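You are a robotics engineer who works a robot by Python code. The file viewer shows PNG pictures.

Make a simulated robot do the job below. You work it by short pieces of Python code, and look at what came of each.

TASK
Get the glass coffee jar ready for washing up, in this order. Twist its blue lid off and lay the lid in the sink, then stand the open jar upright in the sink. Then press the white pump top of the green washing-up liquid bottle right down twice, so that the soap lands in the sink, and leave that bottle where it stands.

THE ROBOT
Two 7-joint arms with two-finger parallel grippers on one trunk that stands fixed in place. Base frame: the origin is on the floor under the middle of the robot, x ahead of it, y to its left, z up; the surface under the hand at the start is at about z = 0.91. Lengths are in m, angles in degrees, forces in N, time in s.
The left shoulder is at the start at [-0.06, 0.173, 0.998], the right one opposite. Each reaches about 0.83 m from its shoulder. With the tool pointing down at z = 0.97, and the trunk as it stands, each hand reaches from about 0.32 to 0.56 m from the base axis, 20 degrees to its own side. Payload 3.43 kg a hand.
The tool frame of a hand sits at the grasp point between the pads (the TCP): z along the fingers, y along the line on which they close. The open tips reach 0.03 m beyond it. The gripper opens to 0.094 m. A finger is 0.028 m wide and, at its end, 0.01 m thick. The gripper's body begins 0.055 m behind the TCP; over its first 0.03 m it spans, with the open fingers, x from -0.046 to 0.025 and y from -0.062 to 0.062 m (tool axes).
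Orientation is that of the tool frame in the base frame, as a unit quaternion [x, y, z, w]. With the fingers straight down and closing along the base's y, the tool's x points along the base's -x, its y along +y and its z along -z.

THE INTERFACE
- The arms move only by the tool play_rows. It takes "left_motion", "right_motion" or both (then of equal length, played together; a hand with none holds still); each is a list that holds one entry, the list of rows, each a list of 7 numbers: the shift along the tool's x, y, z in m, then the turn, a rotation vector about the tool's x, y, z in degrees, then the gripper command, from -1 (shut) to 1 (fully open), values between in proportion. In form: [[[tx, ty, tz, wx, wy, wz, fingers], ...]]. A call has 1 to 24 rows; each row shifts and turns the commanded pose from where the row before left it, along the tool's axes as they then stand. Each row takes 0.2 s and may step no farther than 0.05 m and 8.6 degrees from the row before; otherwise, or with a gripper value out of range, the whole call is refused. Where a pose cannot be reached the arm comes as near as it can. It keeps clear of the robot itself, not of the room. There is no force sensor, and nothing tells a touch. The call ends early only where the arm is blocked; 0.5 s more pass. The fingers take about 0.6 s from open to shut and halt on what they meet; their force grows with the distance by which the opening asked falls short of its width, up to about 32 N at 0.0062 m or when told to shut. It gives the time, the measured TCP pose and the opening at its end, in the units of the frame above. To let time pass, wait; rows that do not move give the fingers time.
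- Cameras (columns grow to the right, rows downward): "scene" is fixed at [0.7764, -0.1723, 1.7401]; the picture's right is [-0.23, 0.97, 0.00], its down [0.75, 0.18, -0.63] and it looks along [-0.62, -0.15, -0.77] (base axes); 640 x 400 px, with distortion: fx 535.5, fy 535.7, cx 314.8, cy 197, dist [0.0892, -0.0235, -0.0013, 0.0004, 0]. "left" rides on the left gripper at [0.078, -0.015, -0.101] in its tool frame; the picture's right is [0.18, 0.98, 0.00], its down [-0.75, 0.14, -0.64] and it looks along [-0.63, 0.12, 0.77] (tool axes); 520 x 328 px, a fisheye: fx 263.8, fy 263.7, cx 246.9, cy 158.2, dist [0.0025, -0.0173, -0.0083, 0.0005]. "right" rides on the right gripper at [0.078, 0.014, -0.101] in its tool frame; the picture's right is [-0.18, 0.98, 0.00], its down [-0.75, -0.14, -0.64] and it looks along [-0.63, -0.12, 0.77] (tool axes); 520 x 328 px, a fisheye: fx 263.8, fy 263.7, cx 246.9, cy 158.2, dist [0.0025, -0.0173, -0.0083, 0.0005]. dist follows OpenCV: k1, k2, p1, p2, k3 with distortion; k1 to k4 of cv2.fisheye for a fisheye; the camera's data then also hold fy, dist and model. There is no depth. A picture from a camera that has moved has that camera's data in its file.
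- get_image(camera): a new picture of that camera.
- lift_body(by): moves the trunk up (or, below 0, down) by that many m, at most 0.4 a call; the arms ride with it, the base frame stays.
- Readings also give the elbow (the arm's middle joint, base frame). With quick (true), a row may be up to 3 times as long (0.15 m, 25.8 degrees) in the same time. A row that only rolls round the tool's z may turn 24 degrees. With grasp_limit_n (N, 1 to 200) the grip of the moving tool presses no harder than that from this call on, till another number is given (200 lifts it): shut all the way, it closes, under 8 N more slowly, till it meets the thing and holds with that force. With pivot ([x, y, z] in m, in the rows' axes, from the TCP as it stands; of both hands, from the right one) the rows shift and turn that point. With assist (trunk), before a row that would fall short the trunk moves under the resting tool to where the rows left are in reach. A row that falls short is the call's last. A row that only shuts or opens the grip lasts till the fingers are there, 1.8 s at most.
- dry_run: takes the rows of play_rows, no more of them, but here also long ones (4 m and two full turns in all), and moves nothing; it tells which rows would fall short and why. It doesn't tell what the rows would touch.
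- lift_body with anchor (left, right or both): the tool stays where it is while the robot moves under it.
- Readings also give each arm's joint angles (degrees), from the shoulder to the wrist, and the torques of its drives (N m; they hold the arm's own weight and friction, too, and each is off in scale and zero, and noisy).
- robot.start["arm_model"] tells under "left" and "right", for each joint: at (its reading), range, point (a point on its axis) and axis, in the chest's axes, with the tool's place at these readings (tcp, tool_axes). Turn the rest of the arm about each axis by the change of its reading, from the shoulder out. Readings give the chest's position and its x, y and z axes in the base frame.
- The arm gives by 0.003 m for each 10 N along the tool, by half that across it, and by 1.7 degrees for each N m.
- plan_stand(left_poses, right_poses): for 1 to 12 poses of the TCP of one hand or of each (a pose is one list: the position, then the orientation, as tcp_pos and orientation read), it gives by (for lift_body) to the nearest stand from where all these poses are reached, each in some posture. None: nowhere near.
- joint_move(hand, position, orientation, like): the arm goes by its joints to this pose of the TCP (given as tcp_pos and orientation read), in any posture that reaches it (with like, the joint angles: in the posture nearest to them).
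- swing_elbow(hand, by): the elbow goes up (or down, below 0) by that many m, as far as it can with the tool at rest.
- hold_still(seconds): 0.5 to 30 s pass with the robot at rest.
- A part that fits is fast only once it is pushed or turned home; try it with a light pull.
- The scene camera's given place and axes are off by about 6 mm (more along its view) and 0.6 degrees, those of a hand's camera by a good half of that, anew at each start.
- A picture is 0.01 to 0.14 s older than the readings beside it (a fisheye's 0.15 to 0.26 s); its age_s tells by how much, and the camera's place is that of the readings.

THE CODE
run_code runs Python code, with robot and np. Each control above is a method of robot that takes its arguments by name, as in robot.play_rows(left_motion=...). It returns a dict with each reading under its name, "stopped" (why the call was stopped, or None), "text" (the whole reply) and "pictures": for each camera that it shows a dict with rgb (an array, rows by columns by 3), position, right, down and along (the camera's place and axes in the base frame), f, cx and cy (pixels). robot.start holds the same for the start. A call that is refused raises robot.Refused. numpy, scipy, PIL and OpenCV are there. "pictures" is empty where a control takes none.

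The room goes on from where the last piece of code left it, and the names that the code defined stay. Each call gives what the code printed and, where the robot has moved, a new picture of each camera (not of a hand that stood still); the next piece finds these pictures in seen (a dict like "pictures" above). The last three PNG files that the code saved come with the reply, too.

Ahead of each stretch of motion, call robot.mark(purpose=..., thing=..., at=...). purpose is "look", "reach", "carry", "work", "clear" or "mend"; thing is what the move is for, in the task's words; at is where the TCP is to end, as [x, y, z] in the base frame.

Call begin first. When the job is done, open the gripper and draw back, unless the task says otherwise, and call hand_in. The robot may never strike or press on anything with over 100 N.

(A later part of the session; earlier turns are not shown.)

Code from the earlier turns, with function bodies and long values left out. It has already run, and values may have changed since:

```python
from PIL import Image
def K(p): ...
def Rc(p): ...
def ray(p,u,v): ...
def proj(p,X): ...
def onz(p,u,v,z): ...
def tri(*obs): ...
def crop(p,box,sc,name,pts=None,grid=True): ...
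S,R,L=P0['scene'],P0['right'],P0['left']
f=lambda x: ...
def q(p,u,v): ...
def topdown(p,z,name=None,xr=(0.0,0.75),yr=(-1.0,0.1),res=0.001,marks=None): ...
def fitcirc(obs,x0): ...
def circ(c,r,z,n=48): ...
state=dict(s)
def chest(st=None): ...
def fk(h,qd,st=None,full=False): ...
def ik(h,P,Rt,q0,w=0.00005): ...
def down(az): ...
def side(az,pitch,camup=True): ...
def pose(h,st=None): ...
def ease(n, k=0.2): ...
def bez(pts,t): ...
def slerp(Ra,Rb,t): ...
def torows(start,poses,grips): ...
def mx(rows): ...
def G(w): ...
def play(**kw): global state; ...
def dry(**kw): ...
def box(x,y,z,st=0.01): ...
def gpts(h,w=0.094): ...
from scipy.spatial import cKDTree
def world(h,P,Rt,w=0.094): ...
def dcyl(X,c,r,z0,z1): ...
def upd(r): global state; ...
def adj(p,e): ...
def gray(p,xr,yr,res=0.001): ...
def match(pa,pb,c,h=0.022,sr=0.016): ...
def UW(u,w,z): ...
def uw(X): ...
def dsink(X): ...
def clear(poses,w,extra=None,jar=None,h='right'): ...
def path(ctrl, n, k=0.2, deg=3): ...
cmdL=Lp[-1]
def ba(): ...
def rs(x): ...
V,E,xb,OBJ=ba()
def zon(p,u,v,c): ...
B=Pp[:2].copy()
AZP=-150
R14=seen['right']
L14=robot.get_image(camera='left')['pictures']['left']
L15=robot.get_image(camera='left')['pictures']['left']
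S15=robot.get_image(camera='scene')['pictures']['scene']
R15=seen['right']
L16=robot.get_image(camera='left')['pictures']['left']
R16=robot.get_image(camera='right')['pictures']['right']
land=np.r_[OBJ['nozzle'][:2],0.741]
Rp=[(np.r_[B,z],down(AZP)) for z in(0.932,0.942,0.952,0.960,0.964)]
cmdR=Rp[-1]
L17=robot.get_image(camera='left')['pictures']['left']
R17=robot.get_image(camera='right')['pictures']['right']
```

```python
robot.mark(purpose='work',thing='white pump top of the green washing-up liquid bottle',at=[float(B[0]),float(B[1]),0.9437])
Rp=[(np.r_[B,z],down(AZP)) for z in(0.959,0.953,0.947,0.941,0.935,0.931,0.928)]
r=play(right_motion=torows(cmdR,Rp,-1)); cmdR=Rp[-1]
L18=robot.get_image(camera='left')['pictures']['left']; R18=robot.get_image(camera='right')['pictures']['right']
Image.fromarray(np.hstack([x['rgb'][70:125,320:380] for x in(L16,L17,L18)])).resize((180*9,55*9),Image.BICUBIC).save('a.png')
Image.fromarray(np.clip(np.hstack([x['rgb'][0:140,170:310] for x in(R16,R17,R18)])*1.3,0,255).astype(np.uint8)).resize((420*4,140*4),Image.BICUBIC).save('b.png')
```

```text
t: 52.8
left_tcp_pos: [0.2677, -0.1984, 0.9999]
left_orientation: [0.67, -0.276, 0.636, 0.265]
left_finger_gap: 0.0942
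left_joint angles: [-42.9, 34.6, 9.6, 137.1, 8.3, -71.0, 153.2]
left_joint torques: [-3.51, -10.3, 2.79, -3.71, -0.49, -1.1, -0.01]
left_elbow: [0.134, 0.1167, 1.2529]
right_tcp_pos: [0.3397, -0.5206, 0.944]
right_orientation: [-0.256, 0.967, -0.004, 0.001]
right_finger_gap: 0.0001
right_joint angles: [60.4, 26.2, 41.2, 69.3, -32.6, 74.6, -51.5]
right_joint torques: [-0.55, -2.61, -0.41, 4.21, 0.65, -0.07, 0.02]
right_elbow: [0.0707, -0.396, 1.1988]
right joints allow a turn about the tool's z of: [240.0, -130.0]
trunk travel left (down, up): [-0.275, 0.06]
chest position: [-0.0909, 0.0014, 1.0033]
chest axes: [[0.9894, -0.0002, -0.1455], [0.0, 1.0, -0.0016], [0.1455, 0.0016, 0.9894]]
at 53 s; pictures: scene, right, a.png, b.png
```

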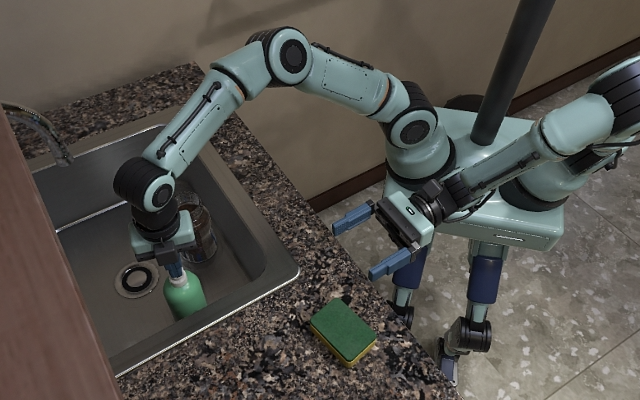

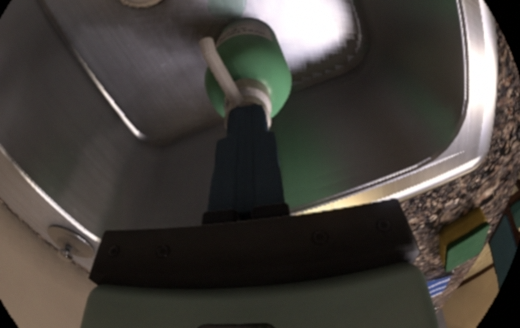

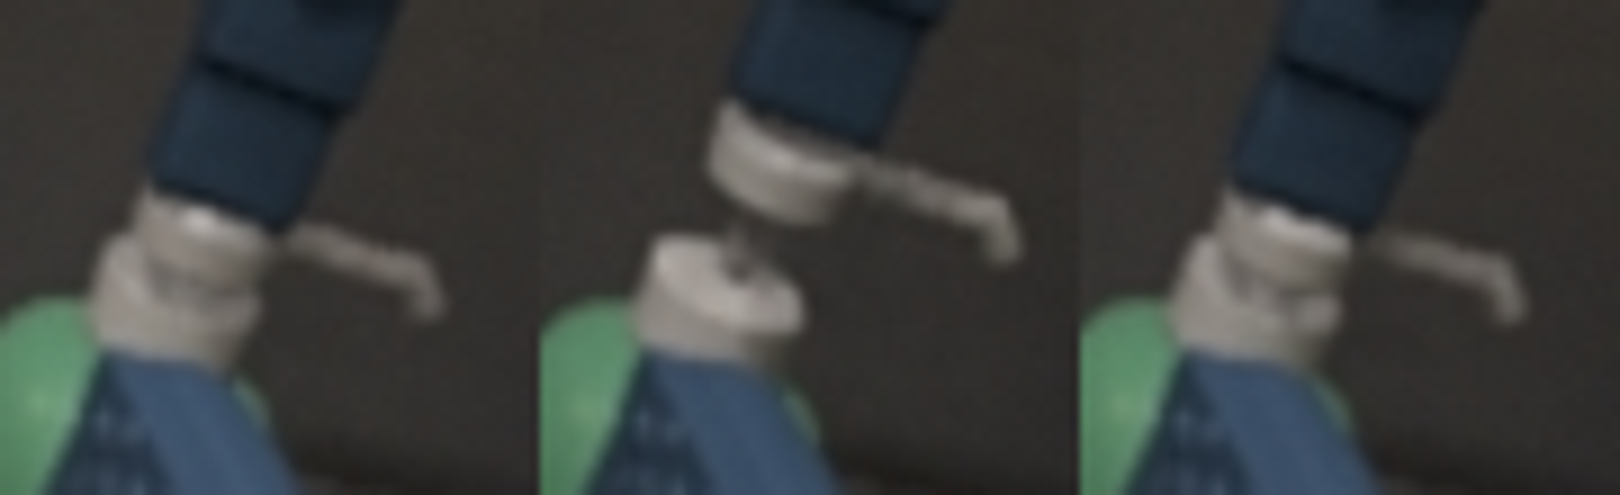

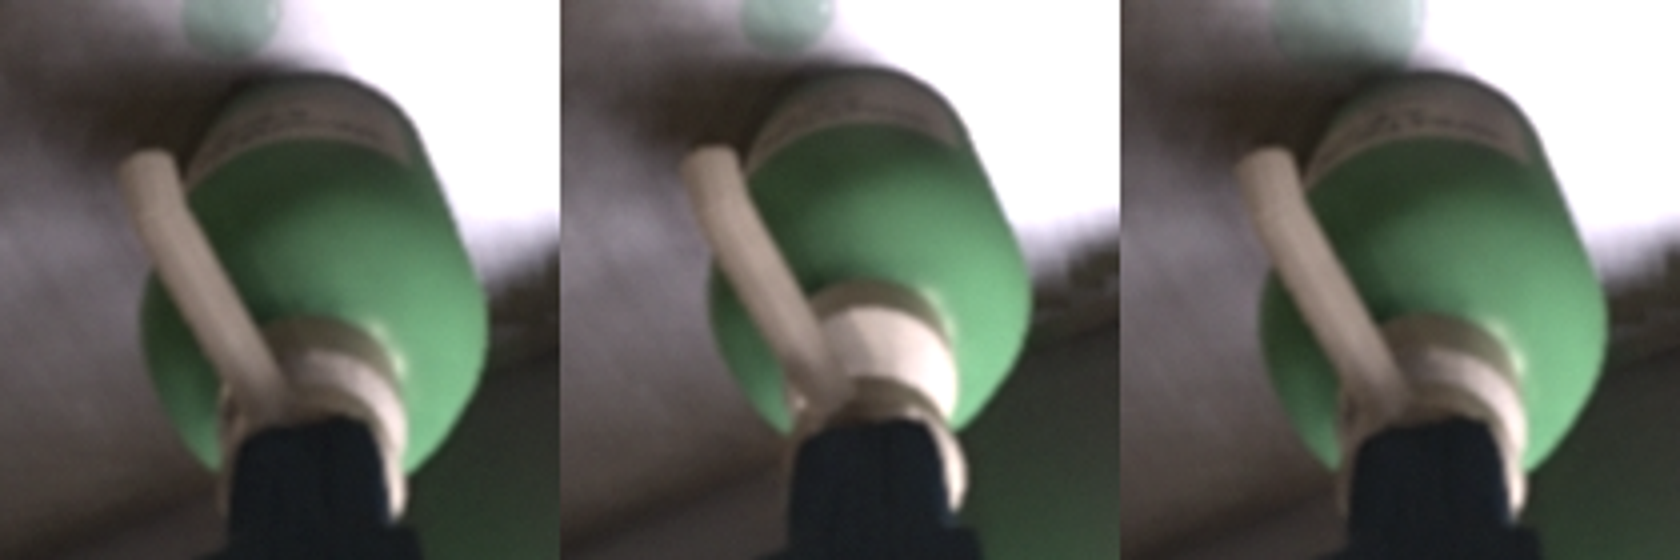

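```python
End=UW(0.10,0.47,1.13)
Q=path([np.r_[B,0.928],np.r_[B,0.99],np.r_[B,1.04],UW(0.11,0.53,1.11),End],14,0.3)
Rp=[(x,down(AZP)) for x in Q]
g=[-1]*6+[-0.3,0.4]+[1]*6
rows=torows(cmdR,Rp,g); print(mx(rows)); print(uw(Q).round(3)); c_=clear(Rp[5:],0.094); print(c_)
print('left',min(cKDTree(world('left',*cmdL)).query(world('right',*b))[0].min() for b in Rp))
r=dry(right_motion=rows)
if 'every row' in r['text'] and min(c_.values())>0.03:
    robot.mark(purpose='clear',thing='green washing-up liquid bottle',at=End.tolist())
    r=play(right_motion=rows); cmdR=Rp[-1]
    Sf=robot.get_image(camera='scene')['pictures']['scene']; Rf=robot.get_image(camera='right')['pictures']['right']; Lf=robot.get_image(camera='left')['pictures']['left']
    Image.fromarray(np.hstack([x['rgb'][170:380,100:390] for x in(S,Sf)])).resize((580*3,630),Image.BICUBIC).save('a.png')
    Image.fromarray(Rf['rgb']).resize((520*3,328*3),Image.BICUBIC).save('b.png')
    crop(Lf,(280,40,520,200),6,'c.png')
```

```text
(14, np.float64(0.0247), np.float64(0.0))
[[0.128 0.609 0.935]
 [0.128 0.609 0.947]
 [0.128 0.609 0.966]
 [0.127 0.608 0.99 ]
 [0.127 0.604 1.014]
 [0.124 0.595 1.037]
 [0.121 0.581 1.057]
 [0.118 0.564 1.075]
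 [0.114 0.545 1.091]
 [0.11  0.525 1.104]
 [0.106 0.504 1.116]
 [0.103 0.488 1.123]
 [0.101 0.476 1.128]
 [0.1   0.47  1.13 ]]
{'sink': 0.103, 'tap': 0.08, 'bottle': 0.078, 'jar': 9.0}
left 0.12144604866635635
every row is in reach
t: 56.2
left_tcp_pos: [0.2689, -0.1989, 0.9998]
left_orientation: [0.671, -0.276, 0.636, 0.264]
left_finger_gap: 0.0942
left_joint angles: [-42.9, 34.5, 9.6, 137.1, 8.3, -71.0, 153.2]
left_joint torques: [-3.62, -10.67, 2.74, -3.77, -0.49, -1.06, 0.0]
left_elbow: [0.134, 0.1167, 1.2529]
right_tcp_pos: [0.2624, -0.4022, 1.1306]
right_orientation: [-0.256, 0.967, 0.0, 0.001]
right_finger_gap: 0.0939
right_joint angles: [66.6, -8.0, 41.1, 80.5, -8.8, 89.1, -57.5]
right_joint torques: [-2.71, -13.14, 1.61, -6.11, 0.2, 0.17, -0.08]
right_elbow: [-0.0004, -0.256, 1.3063]
right joints allow a turn about the tool's z of: [260.0, -110.0]
trunk travel left (down, up): [-0.275, 0.06]
chest position: [-0.0889, 0.0004, 1.0027]
chest axes: [[0.9891, 0.0, -0.1469], [0.0, 1.0, -0.0001], [0.1469, 0.0001, 0.9891]]
at 56 s; pictures: scene, right, a.png, b.png, c.png
```

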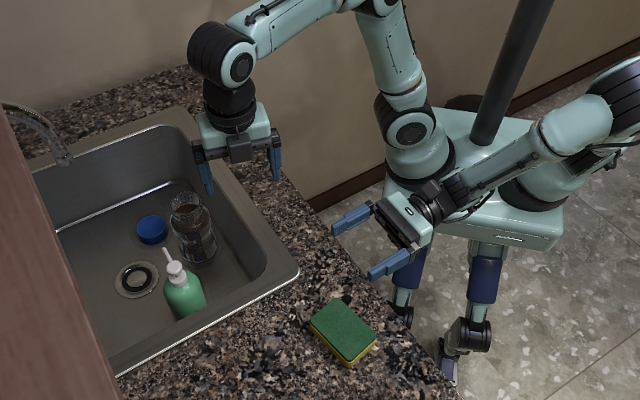

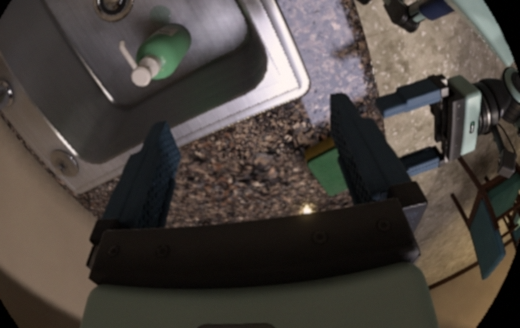

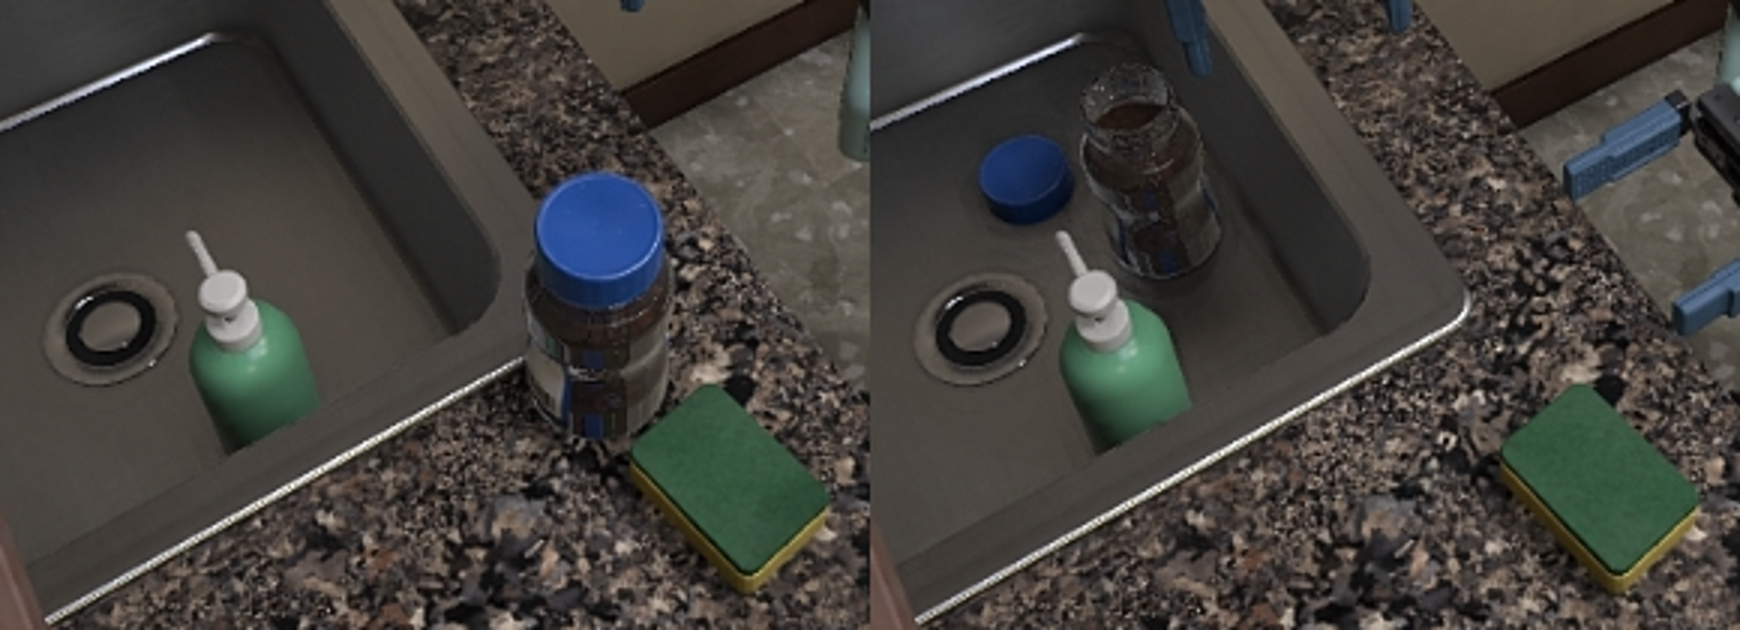

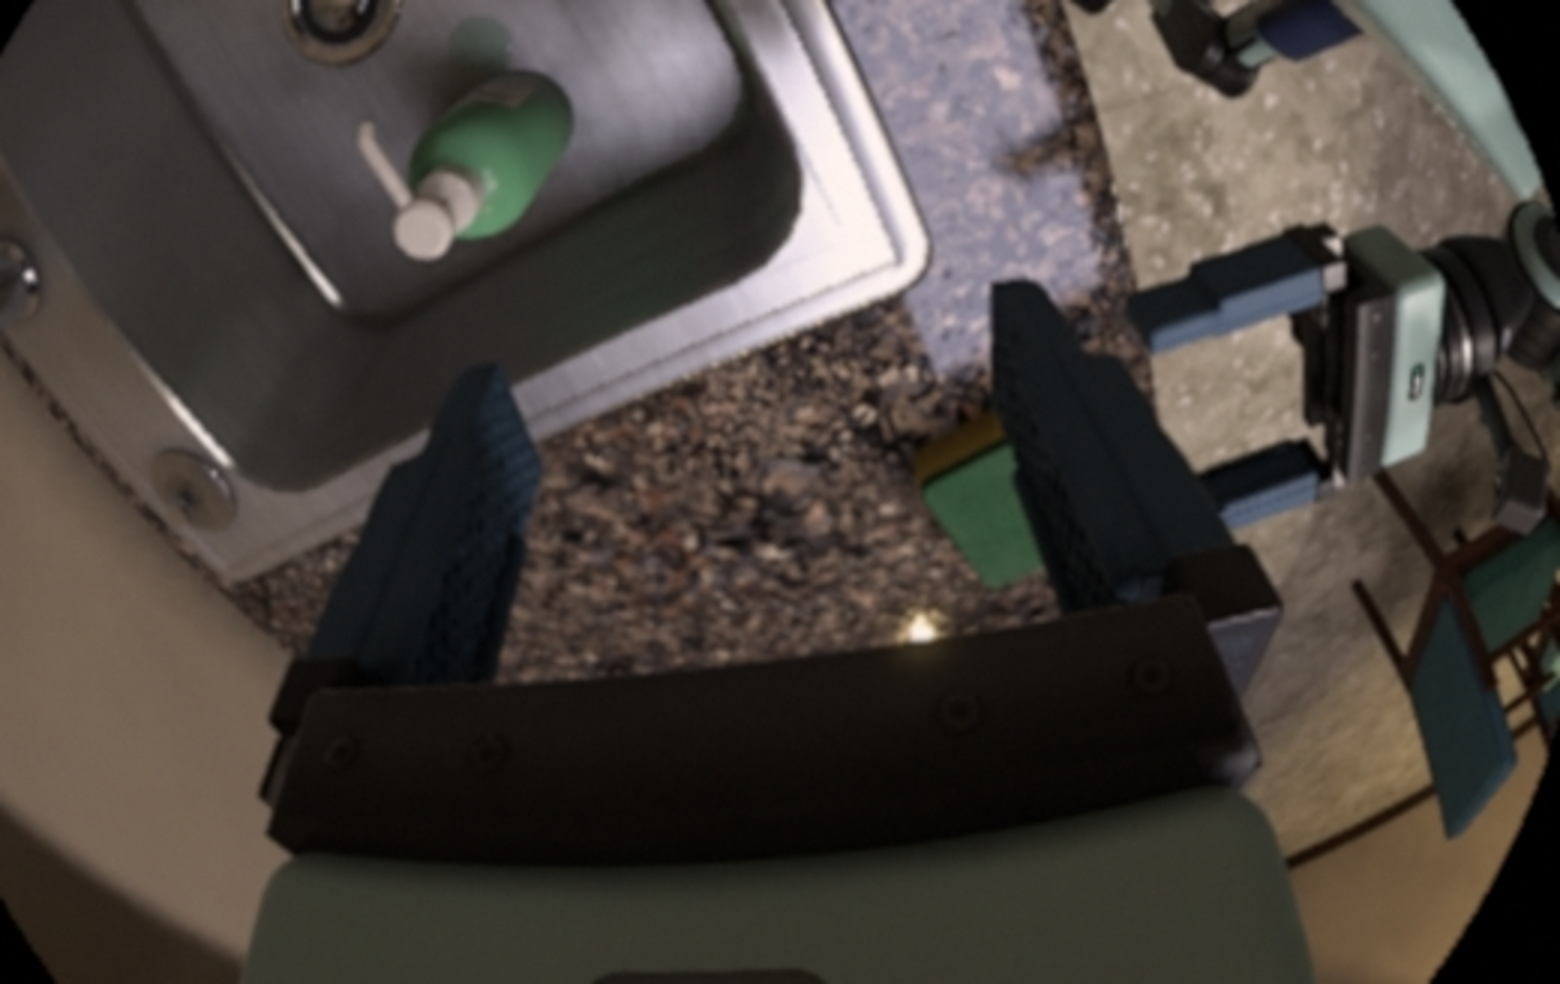

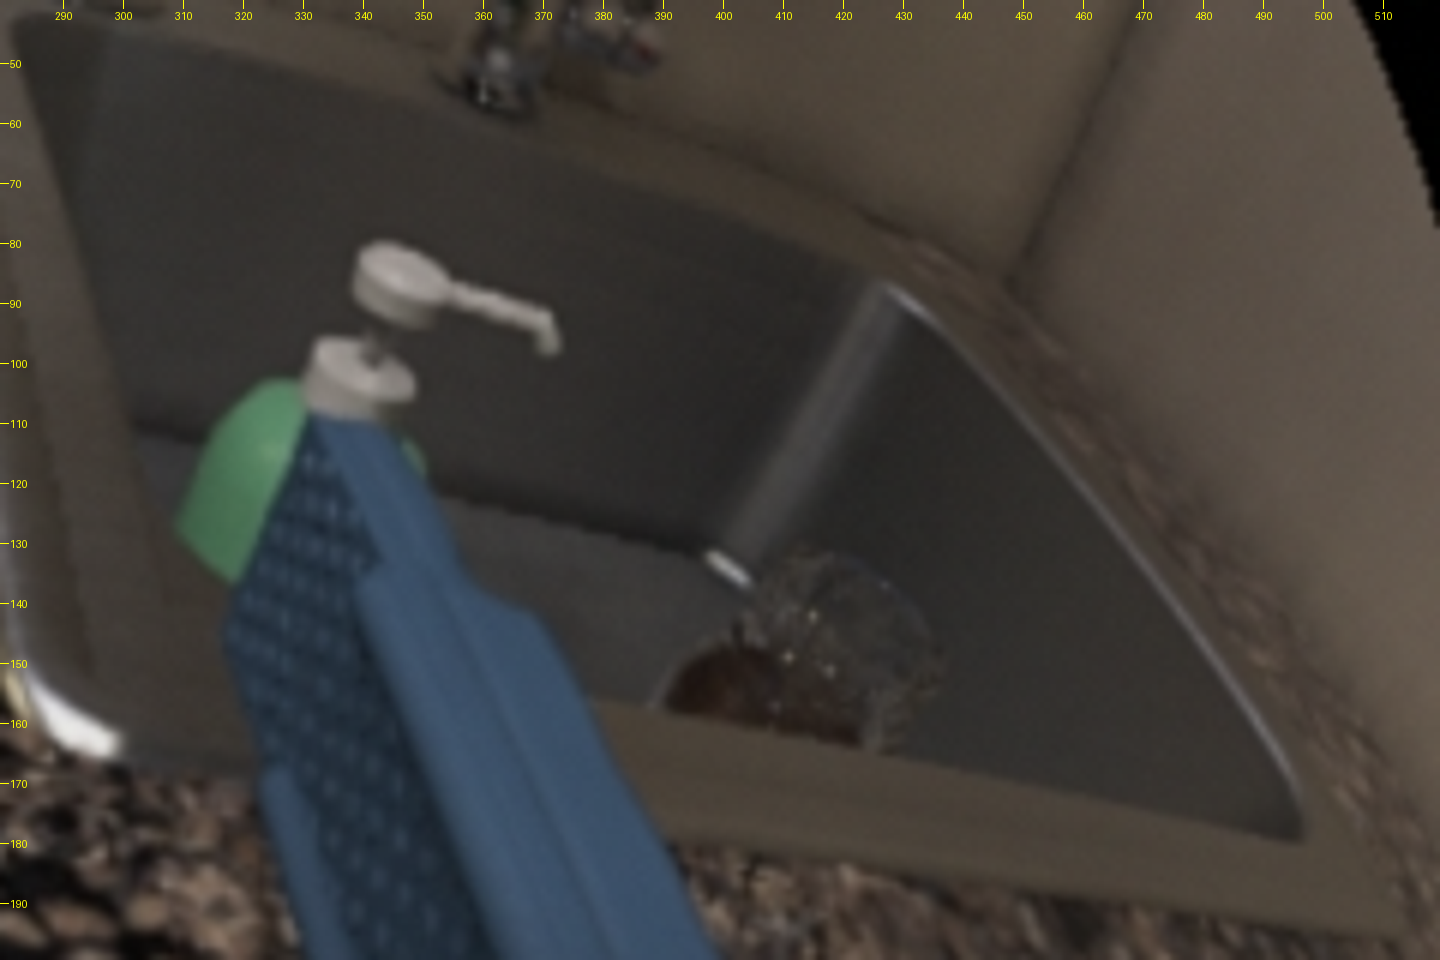

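Request:
hand_in()

```text
Handed in.
```

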